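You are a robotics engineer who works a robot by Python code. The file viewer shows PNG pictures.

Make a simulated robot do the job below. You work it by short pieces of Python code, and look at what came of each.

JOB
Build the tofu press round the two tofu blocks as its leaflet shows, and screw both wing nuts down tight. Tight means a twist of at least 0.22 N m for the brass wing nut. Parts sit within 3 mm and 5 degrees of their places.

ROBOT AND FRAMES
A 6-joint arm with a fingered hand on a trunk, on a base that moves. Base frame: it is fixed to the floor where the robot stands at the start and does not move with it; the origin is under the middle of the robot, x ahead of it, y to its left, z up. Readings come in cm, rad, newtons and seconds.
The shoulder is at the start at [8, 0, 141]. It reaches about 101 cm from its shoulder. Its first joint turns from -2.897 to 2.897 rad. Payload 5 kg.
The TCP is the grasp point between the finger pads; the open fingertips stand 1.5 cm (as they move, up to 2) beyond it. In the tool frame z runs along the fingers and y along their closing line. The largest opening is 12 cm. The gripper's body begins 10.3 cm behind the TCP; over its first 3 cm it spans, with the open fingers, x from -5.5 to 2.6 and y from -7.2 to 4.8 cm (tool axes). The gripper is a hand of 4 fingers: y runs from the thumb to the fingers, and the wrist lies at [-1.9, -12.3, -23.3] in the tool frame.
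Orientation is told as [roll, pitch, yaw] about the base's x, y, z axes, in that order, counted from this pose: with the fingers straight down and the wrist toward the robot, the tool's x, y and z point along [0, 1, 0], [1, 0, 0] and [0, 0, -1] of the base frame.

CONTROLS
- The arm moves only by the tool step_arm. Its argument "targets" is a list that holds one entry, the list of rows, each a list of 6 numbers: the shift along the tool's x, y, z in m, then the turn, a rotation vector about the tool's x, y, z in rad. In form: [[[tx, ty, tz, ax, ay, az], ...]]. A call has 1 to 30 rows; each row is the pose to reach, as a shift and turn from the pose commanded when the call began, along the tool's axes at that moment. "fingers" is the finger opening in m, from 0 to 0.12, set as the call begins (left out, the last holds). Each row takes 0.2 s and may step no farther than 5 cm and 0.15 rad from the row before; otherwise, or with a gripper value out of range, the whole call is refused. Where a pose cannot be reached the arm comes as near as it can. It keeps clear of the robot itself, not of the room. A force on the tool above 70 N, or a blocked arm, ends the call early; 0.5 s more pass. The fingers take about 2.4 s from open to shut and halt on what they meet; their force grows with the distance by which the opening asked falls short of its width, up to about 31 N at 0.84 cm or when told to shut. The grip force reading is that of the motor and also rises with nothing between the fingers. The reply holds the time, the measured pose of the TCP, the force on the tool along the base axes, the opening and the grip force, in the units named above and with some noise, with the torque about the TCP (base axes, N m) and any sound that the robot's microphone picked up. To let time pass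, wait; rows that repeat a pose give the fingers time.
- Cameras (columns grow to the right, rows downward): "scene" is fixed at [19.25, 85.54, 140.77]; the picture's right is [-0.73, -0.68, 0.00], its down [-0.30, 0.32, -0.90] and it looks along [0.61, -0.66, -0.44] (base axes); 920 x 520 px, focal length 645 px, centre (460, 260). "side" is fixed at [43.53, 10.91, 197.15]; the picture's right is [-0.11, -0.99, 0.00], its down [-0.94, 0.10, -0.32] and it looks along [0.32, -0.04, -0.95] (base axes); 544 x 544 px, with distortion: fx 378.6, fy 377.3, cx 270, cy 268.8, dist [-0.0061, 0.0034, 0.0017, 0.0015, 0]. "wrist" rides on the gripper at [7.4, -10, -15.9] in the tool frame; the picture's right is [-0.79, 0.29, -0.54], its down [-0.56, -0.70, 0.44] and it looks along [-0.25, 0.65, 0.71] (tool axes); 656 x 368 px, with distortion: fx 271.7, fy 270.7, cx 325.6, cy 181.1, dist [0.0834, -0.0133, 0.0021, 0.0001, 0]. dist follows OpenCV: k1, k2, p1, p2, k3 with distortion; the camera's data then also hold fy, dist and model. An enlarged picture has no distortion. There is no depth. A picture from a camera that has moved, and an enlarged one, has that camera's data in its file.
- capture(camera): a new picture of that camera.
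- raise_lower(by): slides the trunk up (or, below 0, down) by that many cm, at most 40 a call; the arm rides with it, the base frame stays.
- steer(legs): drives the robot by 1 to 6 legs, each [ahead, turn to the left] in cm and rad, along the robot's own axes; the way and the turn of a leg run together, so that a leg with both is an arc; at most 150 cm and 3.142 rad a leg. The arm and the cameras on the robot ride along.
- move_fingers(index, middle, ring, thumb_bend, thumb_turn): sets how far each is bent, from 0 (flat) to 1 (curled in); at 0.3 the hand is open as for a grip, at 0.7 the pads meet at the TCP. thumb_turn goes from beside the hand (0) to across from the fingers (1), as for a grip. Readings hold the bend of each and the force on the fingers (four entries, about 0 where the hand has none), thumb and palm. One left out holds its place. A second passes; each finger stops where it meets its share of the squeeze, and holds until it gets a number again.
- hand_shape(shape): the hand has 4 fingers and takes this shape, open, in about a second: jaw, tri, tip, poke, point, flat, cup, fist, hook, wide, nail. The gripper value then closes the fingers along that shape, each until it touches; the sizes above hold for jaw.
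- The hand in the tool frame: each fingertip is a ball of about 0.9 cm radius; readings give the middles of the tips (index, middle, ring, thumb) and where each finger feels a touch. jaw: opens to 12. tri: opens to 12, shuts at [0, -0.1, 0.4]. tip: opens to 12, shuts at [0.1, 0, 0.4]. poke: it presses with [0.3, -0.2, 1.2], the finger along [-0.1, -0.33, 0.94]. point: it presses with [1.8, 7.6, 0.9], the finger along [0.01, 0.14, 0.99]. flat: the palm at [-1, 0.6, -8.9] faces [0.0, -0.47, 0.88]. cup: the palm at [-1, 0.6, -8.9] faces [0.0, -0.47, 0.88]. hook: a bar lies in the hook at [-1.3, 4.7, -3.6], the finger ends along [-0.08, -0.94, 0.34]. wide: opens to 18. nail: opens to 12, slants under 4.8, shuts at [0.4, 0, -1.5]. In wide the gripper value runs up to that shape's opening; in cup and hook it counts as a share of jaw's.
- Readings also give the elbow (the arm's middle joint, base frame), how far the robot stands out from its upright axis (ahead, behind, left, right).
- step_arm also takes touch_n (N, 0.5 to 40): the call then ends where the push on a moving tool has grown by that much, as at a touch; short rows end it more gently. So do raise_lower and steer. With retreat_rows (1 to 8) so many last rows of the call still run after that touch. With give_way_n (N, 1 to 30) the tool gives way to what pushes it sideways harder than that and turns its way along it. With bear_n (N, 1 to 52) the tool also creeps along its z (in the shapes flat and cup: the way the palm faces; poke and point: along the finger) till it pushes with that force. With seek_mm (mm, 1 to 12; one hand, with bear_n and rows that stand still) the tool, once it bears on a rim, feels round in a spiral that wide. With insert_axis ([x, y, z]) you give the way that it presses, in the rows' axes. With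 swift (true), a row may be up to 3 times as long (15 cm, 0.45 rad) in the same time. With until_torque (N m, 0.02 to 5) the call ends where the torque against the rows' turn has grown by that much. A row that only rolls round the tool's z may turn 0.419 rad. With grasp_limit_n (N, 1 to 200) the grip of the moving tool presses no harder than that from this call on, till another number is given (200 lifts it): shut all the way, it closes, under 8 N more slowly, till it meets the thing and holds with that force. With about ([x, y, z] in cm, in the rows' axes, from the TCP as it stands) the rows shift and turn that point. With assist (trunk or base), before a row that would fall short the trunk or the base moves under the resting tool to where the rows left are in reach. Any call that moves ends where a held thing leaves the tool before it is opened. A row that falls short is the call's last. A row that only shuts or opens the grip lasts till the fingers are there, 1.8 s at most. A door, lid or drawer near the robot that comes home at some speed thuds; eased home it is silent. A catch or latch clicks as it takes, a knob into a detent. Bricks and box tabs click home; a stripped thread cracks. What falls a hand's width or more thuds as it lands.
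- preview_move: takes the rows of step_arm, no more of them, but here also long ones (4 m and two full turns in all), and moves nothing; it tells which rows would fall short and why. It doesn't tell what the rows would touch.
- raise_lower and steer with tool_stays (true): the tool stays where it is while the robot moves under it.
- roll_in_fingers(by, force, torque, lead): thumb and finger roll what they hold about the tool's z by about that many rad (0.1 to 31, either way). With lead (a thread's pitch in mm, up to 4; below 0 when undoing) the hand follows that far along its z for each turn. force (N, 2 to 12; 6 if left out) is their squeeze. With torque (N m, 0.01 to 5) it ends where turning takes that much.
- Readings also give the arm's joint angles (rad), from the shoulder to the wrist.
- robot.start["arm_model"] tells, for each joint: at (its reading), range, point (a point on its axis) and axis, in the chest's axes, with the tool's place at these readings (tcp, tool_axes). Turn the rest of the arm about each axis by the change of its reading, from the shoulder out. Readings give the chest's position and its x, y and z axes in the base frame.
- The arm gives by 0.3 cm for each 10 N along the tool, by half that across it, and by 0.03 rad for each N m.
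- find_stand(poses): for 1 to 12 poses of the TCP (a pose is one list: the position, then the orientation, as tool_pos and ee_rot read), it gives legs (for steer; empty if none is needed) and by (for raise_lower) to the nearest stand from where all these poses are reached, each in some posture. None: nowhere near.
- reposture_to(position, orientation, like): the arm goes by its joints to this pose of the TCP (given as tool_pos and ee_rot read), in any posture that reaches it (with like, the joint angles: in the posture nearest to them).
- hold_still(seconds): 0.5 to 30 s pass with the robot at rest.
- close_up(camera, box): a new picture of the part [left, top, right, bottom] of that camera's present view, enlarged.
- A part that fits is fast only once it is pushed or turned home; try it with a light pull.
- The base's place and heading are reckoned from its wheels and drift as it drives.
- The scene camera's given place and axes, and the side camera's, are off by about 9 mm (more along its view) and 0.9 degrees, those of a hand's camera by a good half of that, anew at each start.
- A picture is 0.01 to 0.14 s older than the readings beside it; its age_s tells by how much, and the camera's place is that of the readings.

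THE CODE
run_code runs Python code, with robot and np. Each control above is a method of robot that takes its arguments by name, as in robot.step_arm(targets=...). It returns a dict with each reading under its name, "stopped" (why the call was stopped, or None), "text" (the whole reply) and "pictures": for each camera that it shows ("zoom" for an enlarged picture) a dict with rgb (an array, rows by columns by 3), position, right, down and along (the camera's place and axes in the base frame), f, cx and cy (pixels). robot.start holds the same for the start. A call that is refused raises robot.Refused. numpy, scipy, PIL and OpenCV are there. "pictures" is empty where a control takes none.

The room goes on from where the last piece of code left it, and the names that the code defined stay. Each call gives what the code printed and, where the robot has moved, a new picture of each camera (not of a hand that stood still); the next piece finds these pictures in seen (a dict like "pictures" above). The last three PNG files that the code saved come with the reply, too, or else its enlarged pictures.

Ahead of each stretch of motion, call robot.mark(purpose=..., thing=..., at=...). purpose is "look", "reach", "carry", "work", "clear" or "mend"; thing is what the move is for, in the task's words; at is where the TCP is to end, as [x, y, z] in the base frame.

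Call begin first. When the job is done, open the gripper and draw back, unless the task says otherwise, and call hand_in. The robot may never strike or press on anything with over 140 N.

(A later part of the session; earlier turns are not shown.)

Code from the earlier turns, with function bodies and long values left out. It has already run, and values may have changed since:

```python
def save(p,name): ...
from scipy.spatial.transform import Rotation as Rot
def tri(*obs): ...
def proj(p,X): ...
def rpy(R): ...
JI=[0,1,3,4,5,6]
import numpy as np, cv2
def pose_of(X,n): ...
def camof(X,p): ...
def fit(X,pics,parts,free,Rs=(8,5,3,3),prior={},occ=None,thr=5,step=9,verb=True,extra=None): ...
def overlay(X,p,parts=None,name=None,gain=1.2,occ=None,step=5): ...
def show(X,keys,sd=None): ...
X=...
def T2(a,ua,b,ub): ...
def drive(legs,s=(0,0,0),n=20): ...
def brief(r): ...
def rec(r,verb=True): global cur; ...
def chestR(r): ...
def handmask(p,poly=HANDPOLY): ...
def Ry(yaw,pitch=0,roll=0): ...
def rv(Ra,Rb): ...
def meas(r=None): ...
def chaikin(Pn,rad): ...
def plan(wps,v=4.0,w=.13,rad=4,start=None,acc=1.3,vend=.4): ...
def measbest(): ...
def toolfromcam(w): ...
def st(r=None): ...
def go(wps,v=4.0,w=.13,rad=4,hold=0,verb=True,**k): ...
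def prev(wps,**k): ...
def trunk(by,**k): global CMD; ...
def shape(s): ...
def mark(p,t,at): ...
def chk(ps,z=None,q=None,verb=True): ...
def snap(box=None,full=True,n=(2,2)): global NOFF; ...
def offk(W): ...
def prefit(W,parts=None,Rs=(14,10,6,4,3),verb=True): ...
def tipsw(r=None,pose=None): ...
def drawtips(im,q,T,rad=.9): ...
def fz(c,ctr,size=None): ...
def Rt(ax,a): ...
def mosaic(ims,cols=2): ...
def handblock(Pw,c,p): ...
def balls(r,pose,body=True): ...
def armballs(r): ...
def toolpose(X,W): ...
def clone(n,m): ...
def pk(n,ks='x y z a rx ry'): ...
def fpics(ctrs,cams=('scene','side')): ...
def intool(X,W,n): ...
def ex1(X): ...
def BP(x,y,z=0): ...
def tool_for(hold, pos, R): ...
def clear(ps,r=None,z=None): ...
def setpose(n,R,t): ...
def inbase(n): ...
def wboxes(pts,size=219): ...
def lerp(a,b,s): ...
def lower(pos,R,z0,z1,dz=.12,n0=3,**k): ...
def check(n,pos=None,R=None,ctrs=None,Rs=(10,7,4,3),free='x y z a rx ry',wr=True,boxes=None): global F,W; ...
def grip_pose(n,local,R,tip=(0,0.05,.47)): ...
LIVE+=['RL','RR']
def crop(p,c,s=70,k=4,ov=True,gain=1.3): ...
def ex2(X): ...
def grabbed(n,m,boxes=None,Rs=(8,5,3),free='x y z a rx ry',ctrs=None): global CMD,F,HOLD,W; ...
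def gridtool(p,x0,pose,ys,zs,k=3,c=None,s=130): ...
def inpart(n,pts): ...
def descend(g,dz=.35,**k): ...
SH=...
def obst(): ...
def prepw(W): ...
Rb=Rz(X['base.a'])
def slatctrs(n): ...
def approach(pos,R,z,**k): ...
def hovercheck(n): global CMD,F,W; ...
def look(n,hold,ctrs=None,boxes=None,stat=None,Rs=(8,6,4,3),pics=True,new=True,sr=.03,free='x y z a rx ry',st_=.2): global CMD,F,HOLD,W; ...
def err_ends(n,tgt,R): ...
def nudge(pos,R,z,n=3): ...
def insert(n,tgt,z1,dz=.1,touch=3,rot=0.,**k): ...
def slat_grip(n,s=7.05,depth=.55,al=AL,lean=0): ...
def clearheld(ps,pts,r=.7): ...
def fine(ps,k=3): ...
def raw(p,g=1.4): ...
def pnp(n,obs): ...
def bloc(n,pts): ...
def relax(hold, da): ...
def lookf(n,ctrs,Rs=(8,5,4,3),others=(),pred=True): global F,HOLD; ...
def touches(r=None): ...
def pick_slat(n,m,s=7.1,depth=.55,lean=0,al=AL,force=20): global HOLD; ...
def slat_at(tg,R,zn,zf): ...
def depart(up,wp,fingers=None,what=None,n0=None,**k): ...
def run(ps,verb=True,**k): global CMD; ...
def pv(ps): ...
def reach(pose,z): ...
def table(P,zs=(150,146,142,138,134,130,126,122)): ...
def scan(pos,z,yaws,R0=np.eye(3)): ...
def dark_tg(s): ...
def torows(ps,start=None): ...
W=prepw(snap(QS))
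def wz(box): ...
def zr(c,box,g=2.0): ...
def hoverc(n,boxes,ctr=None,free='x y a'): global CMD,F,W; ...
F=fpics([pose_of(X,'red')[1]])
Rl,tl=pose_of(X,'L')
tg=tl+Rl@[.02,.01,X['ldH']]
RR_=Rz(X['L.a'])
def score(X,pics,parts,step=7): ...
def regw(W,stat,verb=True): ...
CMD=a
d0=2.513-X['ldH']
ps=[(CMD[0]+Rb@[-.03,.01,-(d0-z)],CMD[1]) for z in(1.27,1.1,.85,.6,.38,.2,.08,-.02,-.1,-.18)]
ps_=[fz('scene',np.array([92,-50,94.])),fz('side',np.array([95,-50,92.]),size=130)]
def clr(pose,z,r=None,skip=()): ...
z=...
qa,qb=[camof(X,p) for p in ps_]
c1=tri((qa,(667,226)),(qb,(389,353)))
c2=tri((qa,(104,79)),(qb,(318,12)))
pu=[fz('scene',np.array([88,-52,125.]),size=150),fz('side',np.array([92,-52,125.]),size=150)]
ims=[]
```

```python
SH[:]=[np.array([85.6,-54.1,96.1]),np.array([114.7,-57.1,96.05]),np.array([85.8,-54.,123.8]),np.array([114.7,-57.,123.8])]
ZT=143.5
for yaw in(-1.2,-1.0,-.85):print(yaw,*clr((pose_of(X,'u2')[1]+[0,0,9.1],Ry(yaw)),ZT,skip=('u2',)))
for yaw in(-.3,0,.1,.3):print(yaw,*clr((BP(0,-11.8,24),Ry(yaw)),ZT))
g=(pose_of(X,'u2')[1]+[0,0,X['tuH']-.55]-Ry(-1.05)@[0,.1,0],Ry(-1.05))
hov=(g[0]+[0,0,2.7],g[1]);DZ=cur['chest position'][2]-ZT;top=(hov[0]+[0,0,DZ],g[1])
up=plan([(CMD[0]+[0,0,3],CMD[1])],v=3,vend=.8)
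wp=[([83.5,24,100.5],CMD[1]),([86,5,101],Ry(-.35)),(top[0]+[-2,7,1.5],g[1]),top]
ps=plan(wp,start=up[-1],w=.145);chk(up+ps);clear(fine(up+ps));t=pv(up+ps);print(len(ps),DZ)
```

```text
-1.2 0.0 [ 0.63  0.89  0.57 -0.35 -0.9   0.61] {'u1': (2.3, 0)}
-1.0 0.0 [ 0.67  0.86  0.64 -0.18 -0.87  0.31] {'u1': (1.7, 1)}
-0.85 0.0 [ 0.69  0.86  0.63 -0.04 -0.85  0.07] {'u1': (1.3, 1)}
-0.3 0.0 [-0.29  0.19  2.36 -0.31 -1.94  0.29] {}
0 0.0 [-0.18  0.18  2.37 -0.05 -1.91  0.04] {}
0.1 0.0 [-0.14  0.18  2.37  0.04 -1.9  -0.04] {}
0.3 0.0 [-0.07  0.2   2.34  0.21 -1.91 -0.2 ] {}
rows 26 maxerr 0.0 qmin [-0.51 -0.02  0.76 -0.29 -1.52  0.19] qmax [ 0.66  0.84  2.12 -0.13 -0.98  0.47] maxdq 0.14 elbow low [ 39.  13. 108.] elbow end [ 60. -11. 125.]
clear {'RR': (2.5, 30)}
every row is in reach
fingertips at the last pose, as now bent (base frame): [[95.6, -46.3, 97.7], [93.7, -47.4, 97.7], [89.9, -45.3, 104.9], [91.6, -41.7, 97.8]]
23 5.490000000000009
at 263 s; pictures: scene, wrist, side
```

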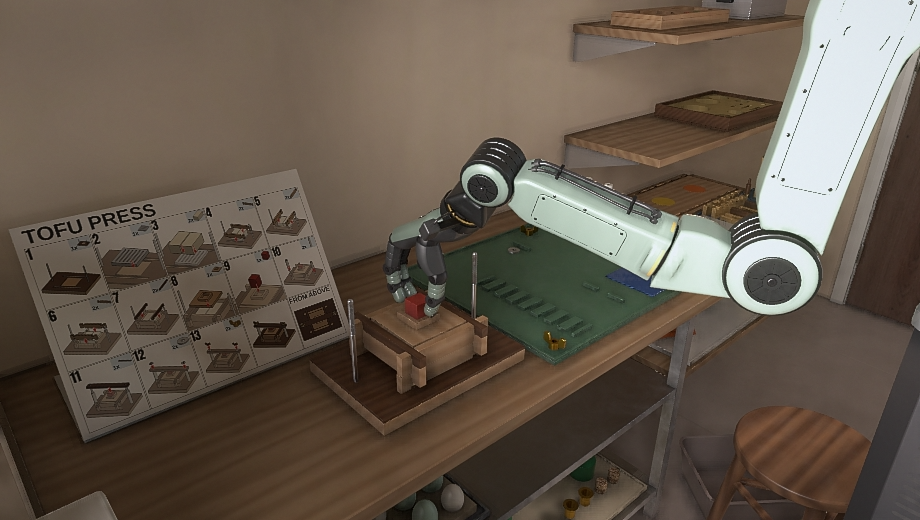

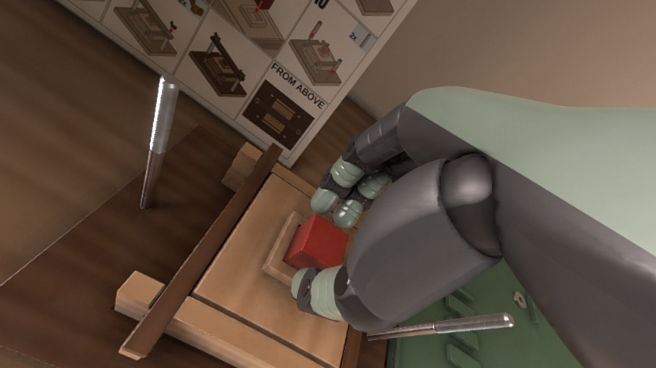

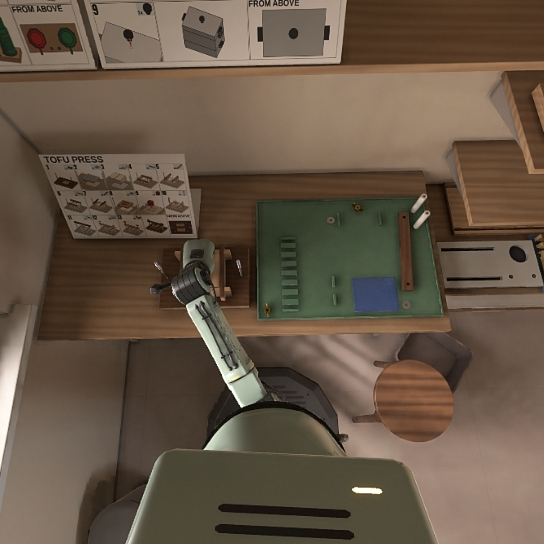

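```python
run(up,verb=False)
mark('reach','white spacer tube',g[0])
run(ps,fingers=.028)
trunk(-DZ)
QU=[[220,150,439,273],[130,245,349,368],[380,245,599,368]]
hoverc('u2',QU,ctr=pose_of(X,'u2')[1]+[0,0,7],free='x y')
F2=fpics([BP(0,4,7),BP(0,-4,7)]);fit(X,F2,['RB'],pk('RB','x y z a'),Rs=(4,3),step=6);print(*inbase('RB'))
save(overlay(X,F[1],step=10,gain=1.2),'b.png')
```

```text
stop None t 268.6 pos [93.15, -44.31, 98.2] rot [0.005, 0.004, -1.049] F [0.6, 0.0, 0.5] M [0.0, 0.0, 0.0] w 2.75 grip 0.2 [0.1, 0.1, 0.0, 0.0, 0.0, 0.0] 
  tips [[1.14, 2.25, 0.58], [-1.04, 2.3, 0.4], [-3.3, -0.93, -6.6], [0.02, -2.43, 0.42]] q [0.656, 0.857, 0.0, 0.717, -0.206, -0.965, 0.358] trunk 148.99 ["joints allow a turn about the tool's z of: [0.349, -0.698]"]
stop None t 269.8 pos [93.23, -44.32, 92.71] rot [0.004, 0.003, -1.048] F [-0.6, 0.1, 0.0] M [0.01, -0.01, -0.01] w 2.75 grip 0.0 [0.0, 0.0, 0.0, 0.1, 0.0, 0.0] 
  tips [[1.14, 2.25, 0.58], [-1.04, 2.3, 0.4], [-3.3, -0.93, -6.6], [0.02, -2.43, 0.42]] q [0.654, 0.853, 0.0, 0.723, -0.208, -0.963, 0.358] trunk 143.6 []
reg 0.71 [np.float64(0.069), np.float64(0.062), np.float64(0.076), np.float64(0.001), np.float64(0.0), np.float64(-0.0)]
n 201 med 0.16 inl 0.97
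part moved [-0.005  0.006  0.   ] 0
tool [ 93.168 -44.228  92.849] [ 0.005  0.004 -1.049] cmd [ 92.788 -44.32   92.828] [ 0.    0.   -1.05]
[[ 2.447 -1.206 11.283]
 [ 0.581 -2.337 11.452]
 [-3.004 -0.708 18.454]
 [-0.857  2.292 11.458]]
n 263 med 0.33 inl 0.93
[-0.092 -0.067  6.196] [0.    0.    0.026]
at 270 s; pictures: scene, wrist, side, a.png, c.png, b.png
```

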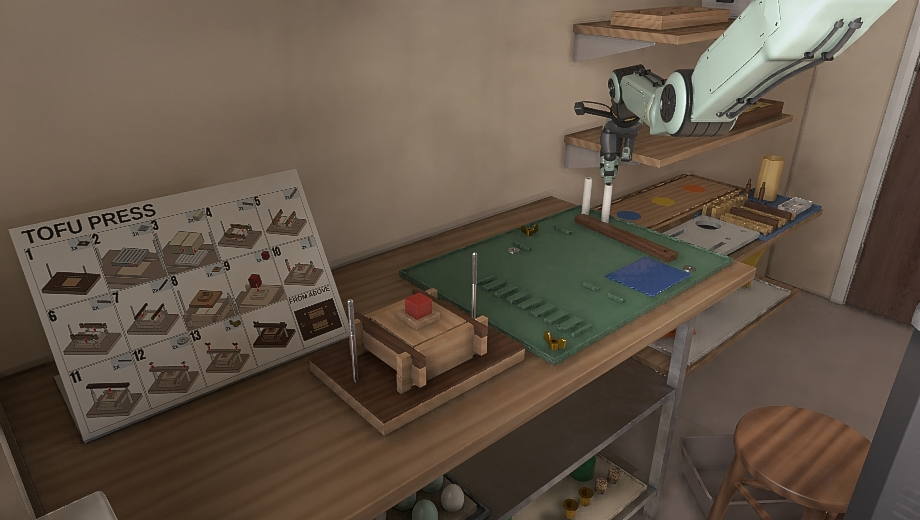

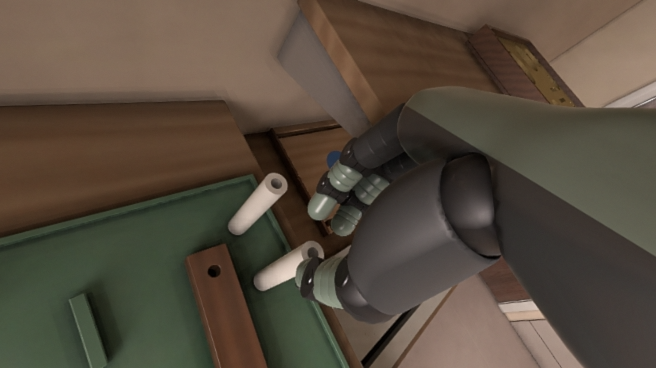

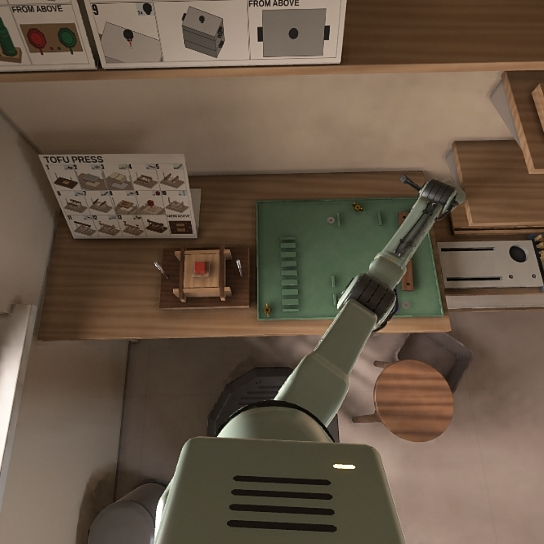

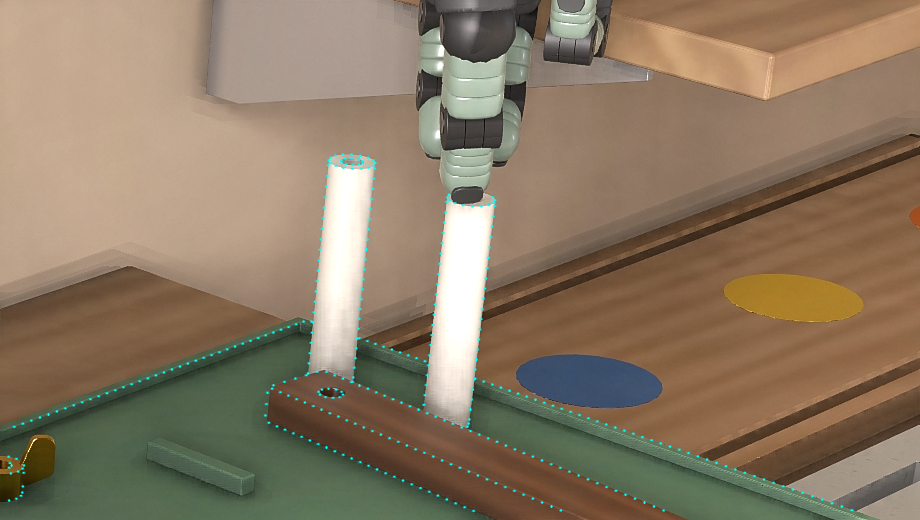

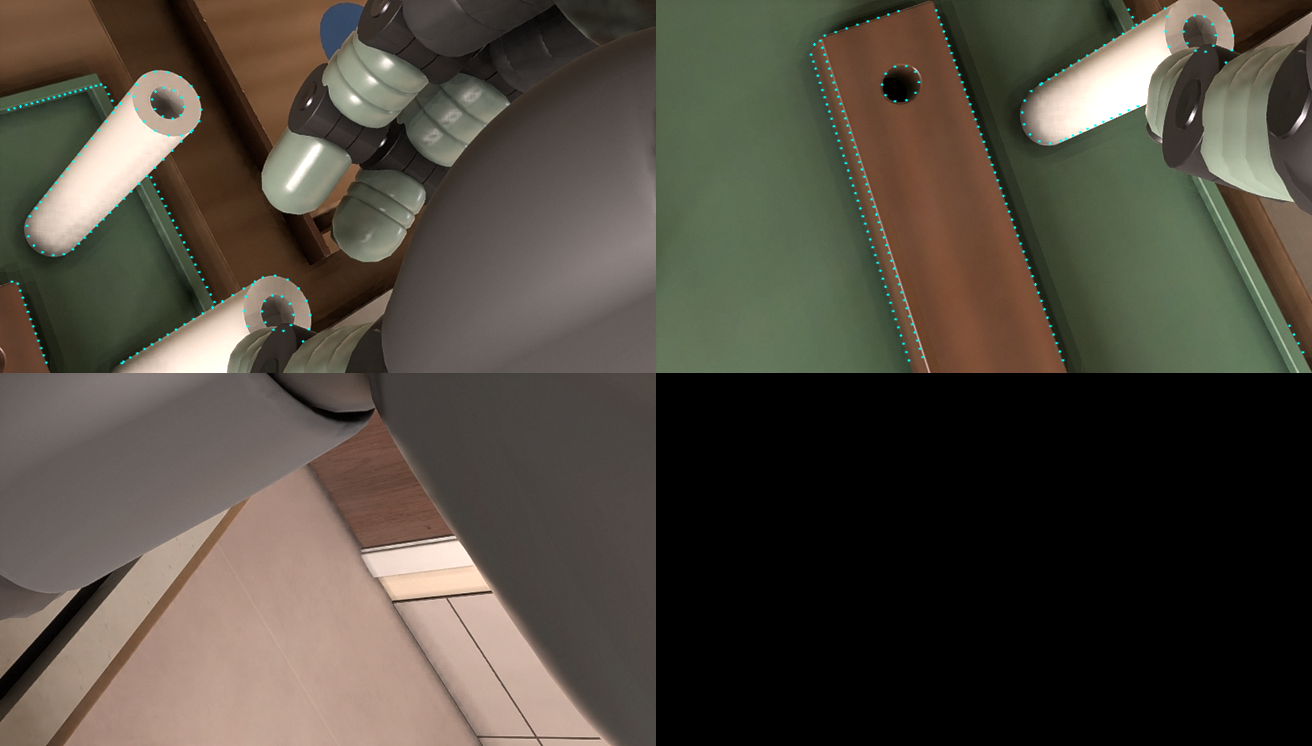

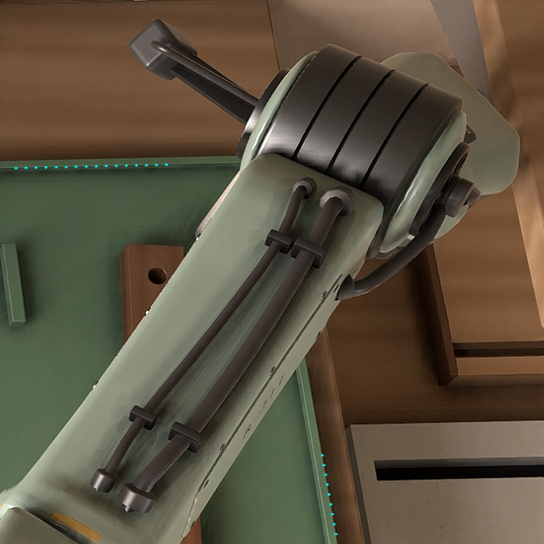

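```python
g=(pose_of(X,'u2')[1]+[0,0,X['tuH']-.55]-Ry(-1.05)@[0.03,.1,0],Ry(-1.05))
c0=CMD
ps=[(np.r_[lerp(c0,g,min(1,i/2))[0][:2],g[0][2]+d],lerp(c0,g,min(1,i/2))[1]) for i,d in zip(range(1,8),(2.5,2.15,1.6,1.0,.5,.15,0))]
r=run(ps,touch_n=3)
hoverc('u2',QU,ctr=pose_of(X,'u2')[1]+[0,0,7],free='x y')
print('tube in tool',CMD[1].T@(pose_of(X,'u2')[1]+[0,0,8.7]-CMD[0]))
```

```text
stop None t 271.6 pos [92.72, -44.43, 89.96] rot [-0.003, 0.002, -1.051] F [-0.1, 0.4, 0.2] M [0.01, -0.02, -0.01] w 2.75 grip 0.0 [0.0, 0.0, 0.1, 0.0, 0.0, 0.0] 
  tips [[1.14, 2.25, 0.58], [-1.04, 2.3, 0.4], [-3.3, -0.93, -6.6], [0.02, -2.43, 0.42]] q [0.658, 0.864, 0.0, 0.621, -0.229, -0.876, 0.379] trunk 143.6 ["joints allow a turn about the tool's z of: [0.349, -0.524]"]
reg 0.72 [np.float64(0.028), np.float64(0.029), np.float64(0.218), np.float64(0.001), np.float64(0.0), np.float64(-0.0)]
n 183 med 0.25 inl 0.96
part moved [-0.006  0.01   0.   ] 0
tool [ 92.7   -44.366  90.182] [-0.004  0.005 -1.049] cmd [ 92.757 -44.329  90.128] [-0.    0.   -1.05]
[[ 1.979 -1.356  8.606]
 [ 0.115 -2.486  8.793]
 [-3.416 -0.828 15.816]
 [-1.323  2.143  8.792]]
tube in tool [0.099 0.087 0.5  ]
at 272 s; pictures: scene, wrist, side, a.png, c.png
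```

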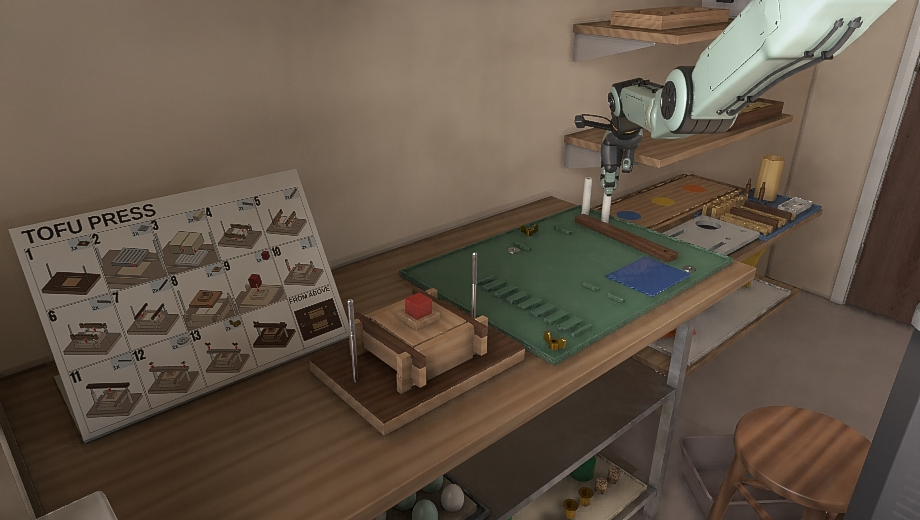

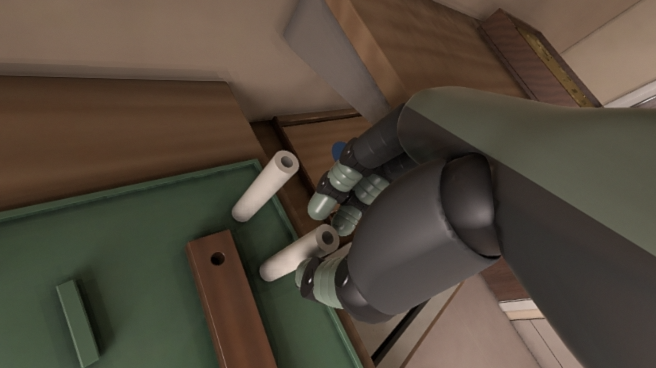

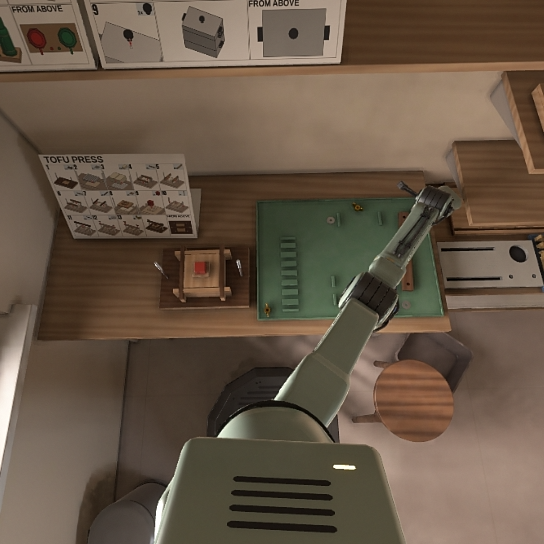

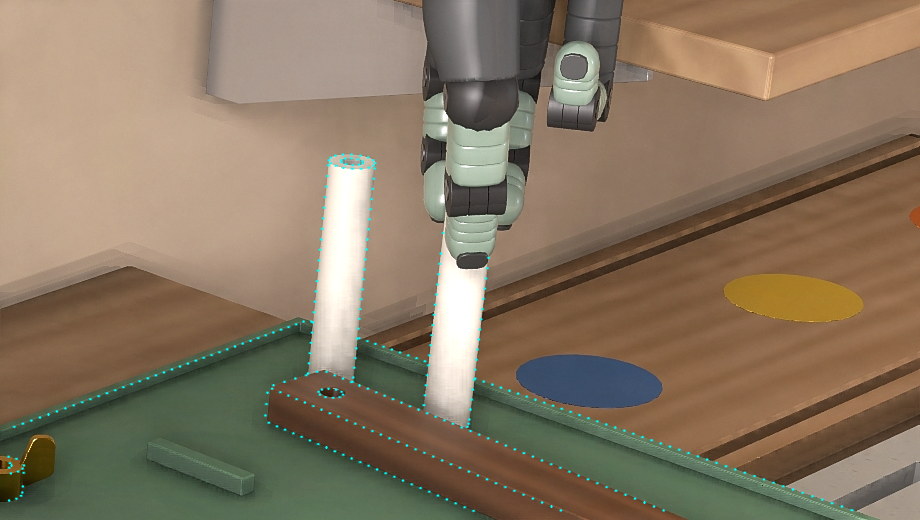

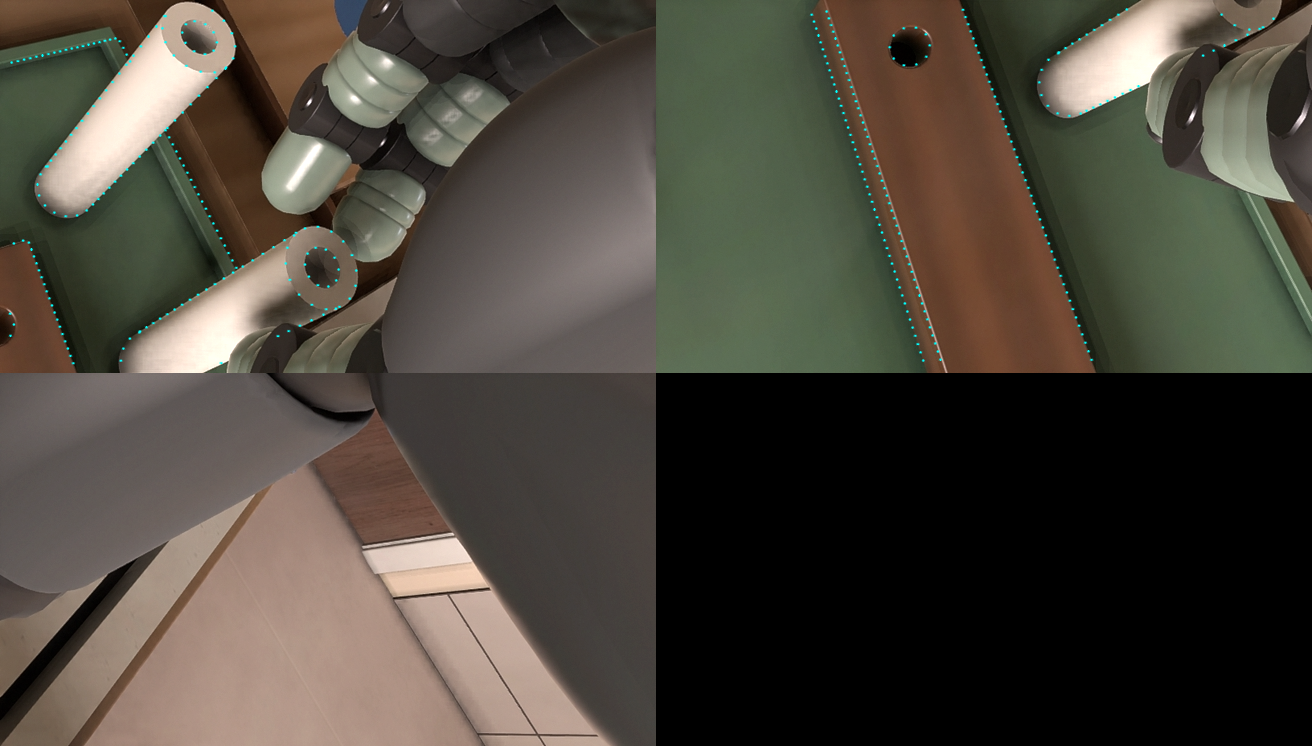

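```python
run([CMD]*3,fingers=0,grasp_limit_n=10)
grabbed('u2','U1',boxes=QU,ctrs=[pose_of(X,'u2')[1]+[0,0,7]],Rs=(10,6,4,3),free='x y z rx ry')
print('touch',inpart('U1',touches()@CMD[1].T+CMD[0]))
save(overlay(X,F[0],step=10,gain=1.4),'a.png');save(mosaic([overlay(X,p,step=10) for p in W[1:]]),'c.png');print(LIVE)
```

```text
stop None t 273.3 pos [92.72, -44.44, 89.96] rot [-0.005, 0.002, -1.051] F [-0.1, -1.5, -0.1] M [0.02, -0.02, -0.03] w 1.07 grip 7.1 [3.8, 2.6, 0.0, 0.1, 5.7, 0.1] 
  tips [[1.05, 1.45, 0.39], [-1.26, 1.3, 0.46], [-3.34, -0.88, -7.27], [-0.02, -1.45, 0.3]] q [0.658, 0.864, 0.0, 0.623, -0.229, -0.876, 0.379] trunk 143.6 ['mean force: [0.07, 0.12, 0.19]', 'touch: [[0.57, 0.95, 0.39], [-0.66, 0.72, 0.35], -, [-0.1, -0.68, 0.24]]', "joints allow a turn about the tool's z of: [0.349, -0.524]"]
reg 0.791 [np.float64(0.004), np.float64(0.067), np.float64(0.183), np.float64(0.0), np.float64(0.0), np.float64(-0.0)]
n 162 med 0.3 inl 1.0
moved [-0.103  0.089  0.044] 0 0.039 0.026 tool [ 92.669 -44.335  90.142] [-0.004  0.003 -1.049] cmd [ 92.7   -44.366  90.182] [-0.004  0.005 -1.049]
hold [0.101 0.028 9.115]
touch [[ 0.687 -0.232  8.756]
 [-0.495 -0.643  8.788]
 [-0.708  0.853  8.836]]
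['base', 'G', 'RB', 'L', 'A1', 'A2', 'B1', 'B2', 'C1', 'C2', 'T1', 'T2', 'D1', 'D2', 'bar', 'tray', 'u1', 'U1', 'w1', 'w2', 'n1', 'n2', 'RL', 'RR']
at 273 s; pictures: scene, wrist, side, a.png, c.png
```

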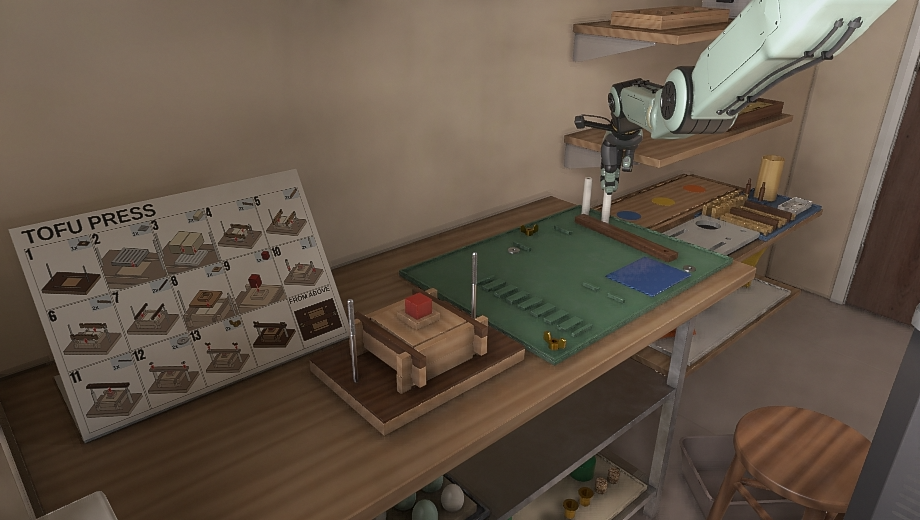

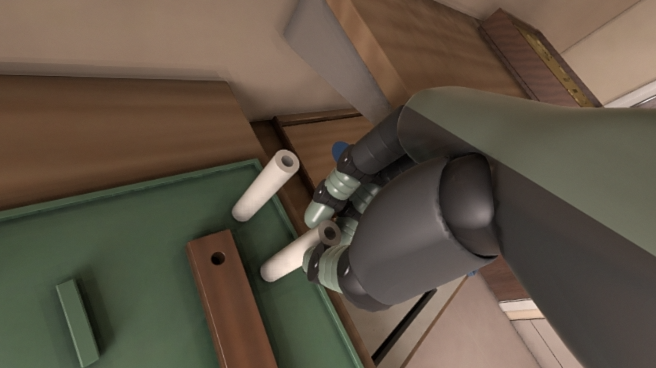

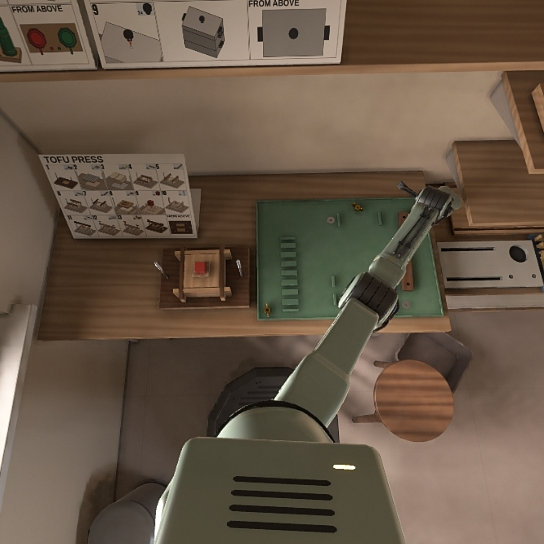

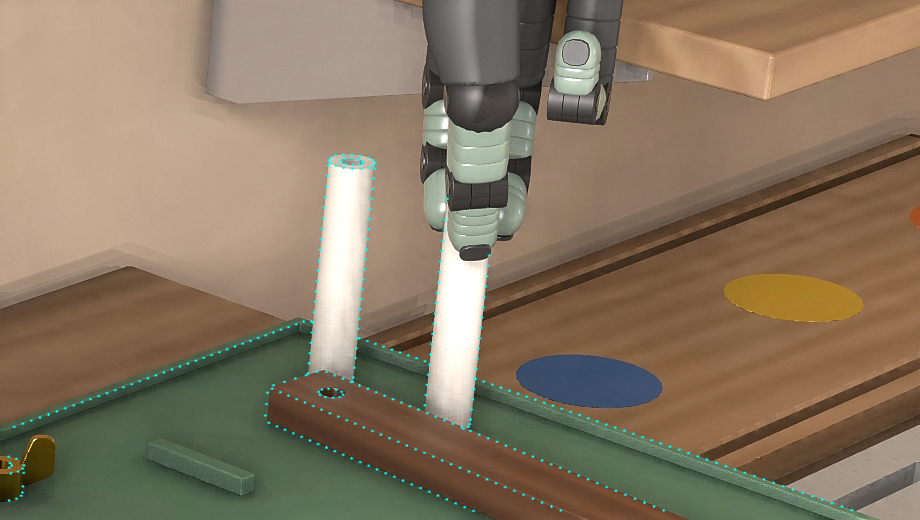

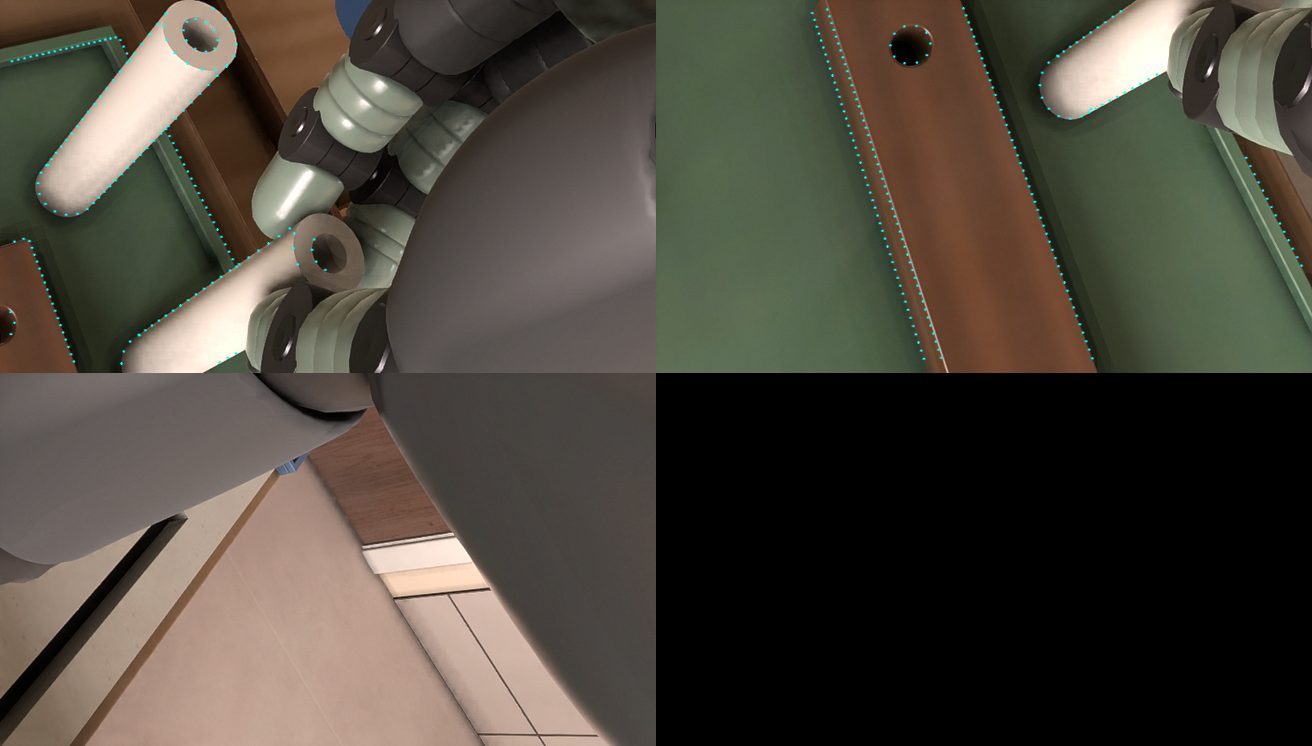

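```python
HOLD=(np.array([0,.25,9.12]),Ry(.05).T)
RRp=pose_of(X,'RR')[1];RLp=pose_of(X,'RL')[1]
hv=tool_for(HOLD,RRp+[0,0,X['rodH']+1.3],np.eye(3));fin=tool_for(HOLD,RRp,np.eye(3));print(hv[0],rpy(hv[1]))
wp=[(CMD[0]+[-.3,.5,7],CMD[1]),([86,-12,105],Ry(-.45)),(hv[0]+[.3,-6,1.2],hv[1]),hv]
TP=[[0,0,z] for z in np.linspace(.8,9,10)]
ps=plan(wp,w=.145,rad=4);chk(ps);clear(fine(ps));clearheld(fine(ps),TP,r=.95);t=pv(ps);assert 'every row' in t
mark('carry','white spacer tube',fin[0])
run(ps)
QV=[[200,200,419,323],[130,245,349,368],[20,150,239,273]]
look('U1',HOLD,boxes=QV,ctrs=[RRp+[0,0,16]],Rs=(16,12,8,5,3),sr=.08,pics=2,free='x y z rx ry',st_=.6)
```

```text
[ 81.491  15.804 107.198] [0.   0.   0.05]
rows 21 maxerr 0.01 qmin [-0.15  0.18  0.7  -0.22 -1.94 -0.1 ] qmax [ 0.66  0.85  2.38  0.11 -0.93  0.36] maxdq 0.21 elbow low [ 47.  12. 104.] elbow end [ 47.  12. 104.]
clear {'u1': (2.5, 1), 'shelf': (5.0, 29)}
held clear {'u1': 4.2, 'RR': 1.0}
every row is in reach
fingertips at the last pose, as now bent (base frame): [[82.8, 16.9, 106.3], [82.7, 14.6, 106.4], [80.6, 12.5, 114.0], [80.0, 15.7, 106.4]]
stop None t 277.9 pos [81.29, 15.76, 106.82] rot [-0.004, -0.001, 0.048] F [-1.1, 0.4, -0.8] M [-0.03, -0.02, -0.02] w 0.87 grip 9.8 [5.1, 3.7, 0.0, 0.1, 8.0, 0.0] 
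  tips [[1.18, 1.49, 0.52], [-1.05, 1.18, 0.38], [-3.29, -0.53, -7.84], [-0.02, -1.45, 0.3]] q [-0.159, 0.166, 0.0, 2.382, -0.007, -1.899, 0.003] trunk 143.6 ['touch: [[0.71, 0.87, 0.56], [-0.63, 0.71, 0.38], -, [0.07, -0.56, 0.39]]', "joints allow a turn about the tool's z of: [0.524, -0.698]"]
n 2382 med 0.32 inl 0.94
o73.0=0.109  o73.1=-0.009  o73.2=0.074  o73.3=-0.002  o73.4=-0.001  o73.5=0.000
tool [ 81.262  15.801 106.734] [-0.004 -0.004  0.047] cmd [ 81.491  15.804 107.198] [0.   0.   0.05]
hold shift [-0.023 -0.253 -0.116] [-0.027  0.037 -0.001]
first [ -0.44  -11.923  14.823] [-0.03   0.034  0.09 ]
in base [ -0.445 -11.919  14.828] [-0.03   0.034  0.09 ] sd [0.022 0.022 0.032 0.003 0.003]
fixed only: d [-0.003  0.009  0.012] 0.0 sd [0.297 0.34  0.209 0.048 0.044]
at 278 s; pictures: scene, wrist, side, a.png, c.png, b.png
```

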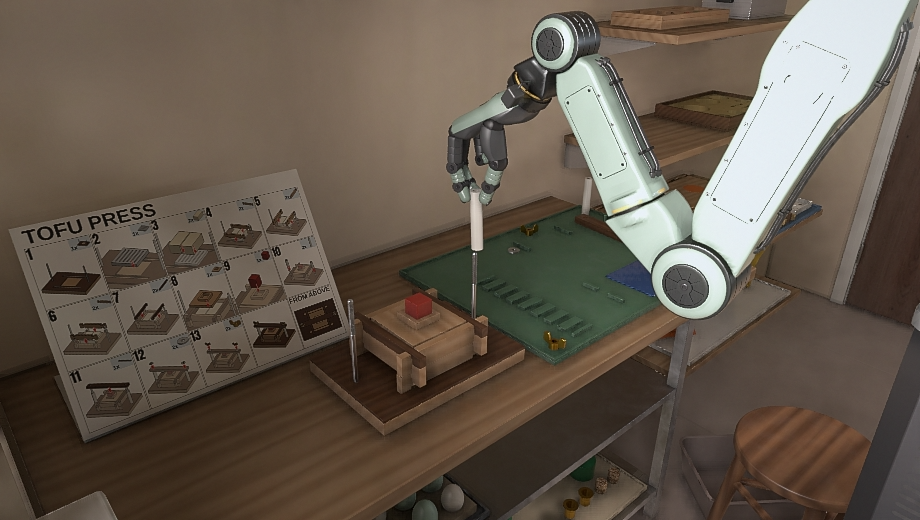

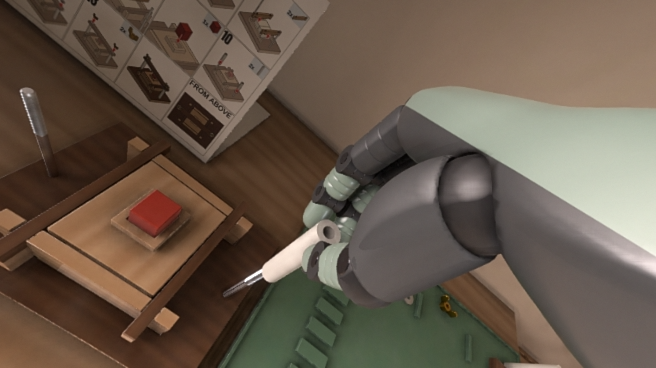

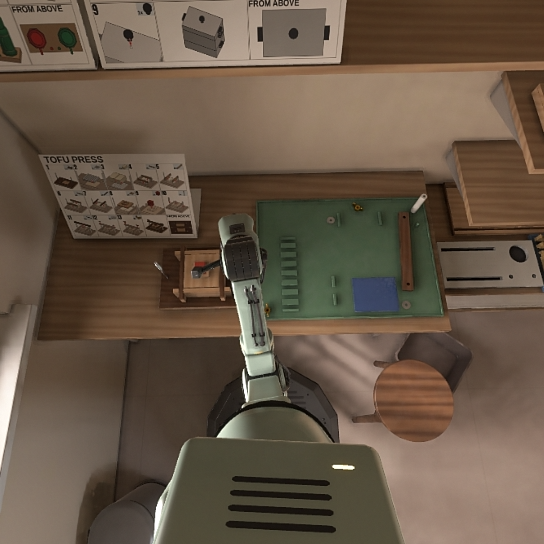

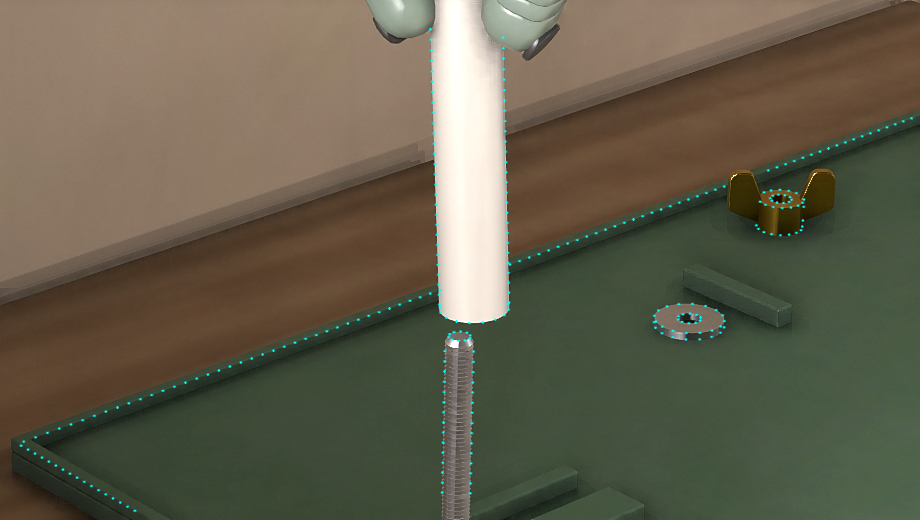

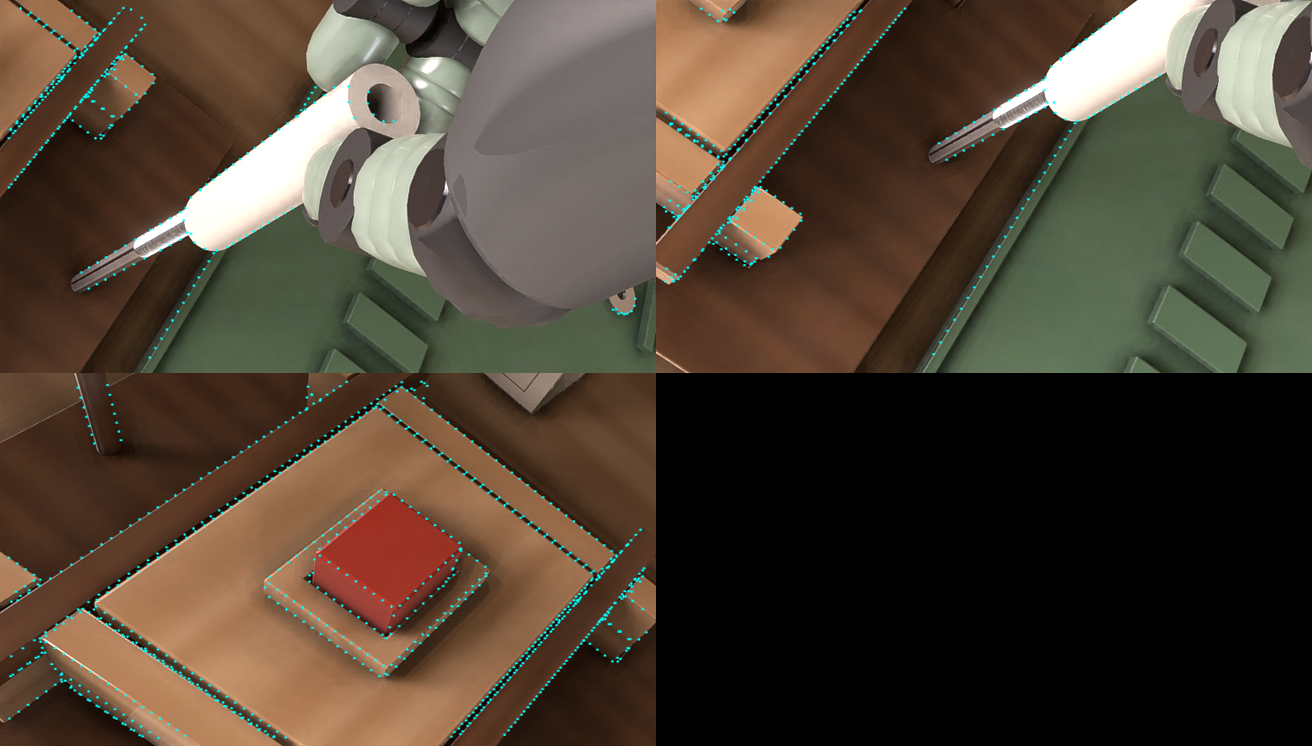

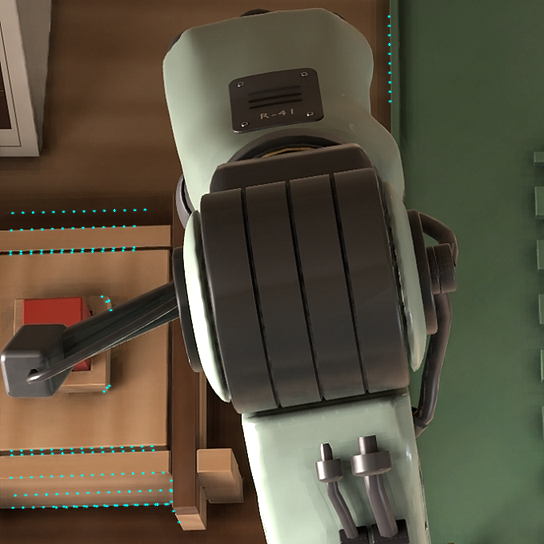

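```python
def tube_to(n,rod,z,tilt=1.):
    Rn,tn=CMD[1]@HOLD[1],CMD[0]+CMD[1]@HOLD[0];v=np.cross(Rn[:,2],[0,0,1.]);Rc=Rot.from_rotvec(v*tilt).as_matrix()@Rn
    return tool_for(HOLD,rod+[0,0,z],Rc)
def tube_err(n,rod):
    Rn,tn=pose_of(X,n);print('foot',(tn-rod).round(3),'axis',Rn[:2,2].round(4))
a=tube_to('U1',RRp,X['rodH']+.35);print(a[0],rpy(a[1]))
ps=plan([(a[0]+[0,0,.3],a[1]),a],v=.5,w=.03,rad=.15,acc=.3,vend=.15);t=pv(ps);assert 'every row' in t
run(ps,verb=False)
look('U1',HOLD,boxes=QV,ctrs=[RRp+[0,0,16]],Rs=(10,7,5,3),sr=.04,pics=1,free='x y z rx ry',st_=.3);tube_err('U1',RRp)
```

```text
[ 81.407  15.602 106.123] [ 0.025 -0.039  0.046]
every row is in reach
fingertips at the last pose, as now bent (base frame): [[82.9, 16.8, 105.7], [82.8, 14.5, 105.8], [80.9, 12.0, 113.8], [80.1, 15.5, 105.8]]
n 2534 med 0.35 inl 0.92
o74.0=0.069  o74.1=0.083  o74.2=0.111  o74.3=-0.000  o74.4=-0.002  o74.5=-0.000
tool [ 81.443  15.626 106.15 ] [ 0.027 -0.037  0.048] cmd [ 81.407  15.602 106.123] [ 0.025 -0.039  0.046]
hold shift [-0.008 -0.011 -0.01 ] [-0.001  0.001 -0.   ]
first [ -0.003 -11.768  14.257] [0.001 0.003 0.092]
in base [ -0.005 -11.767  14.261] [0.001 0.003 0.092] sd [0.021 0.02  0.032 0.003 0.003]
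fixed only: d [-0.034  0.038  0.025] 0.0 sd [0.17  0.194 0.124 0.028 0.025]
foot [ 0.005  0.036 14.261] axis [ 0.003 -0.001]
at 279 s; pictures: scene, wrist, side, a.png, c.png
```

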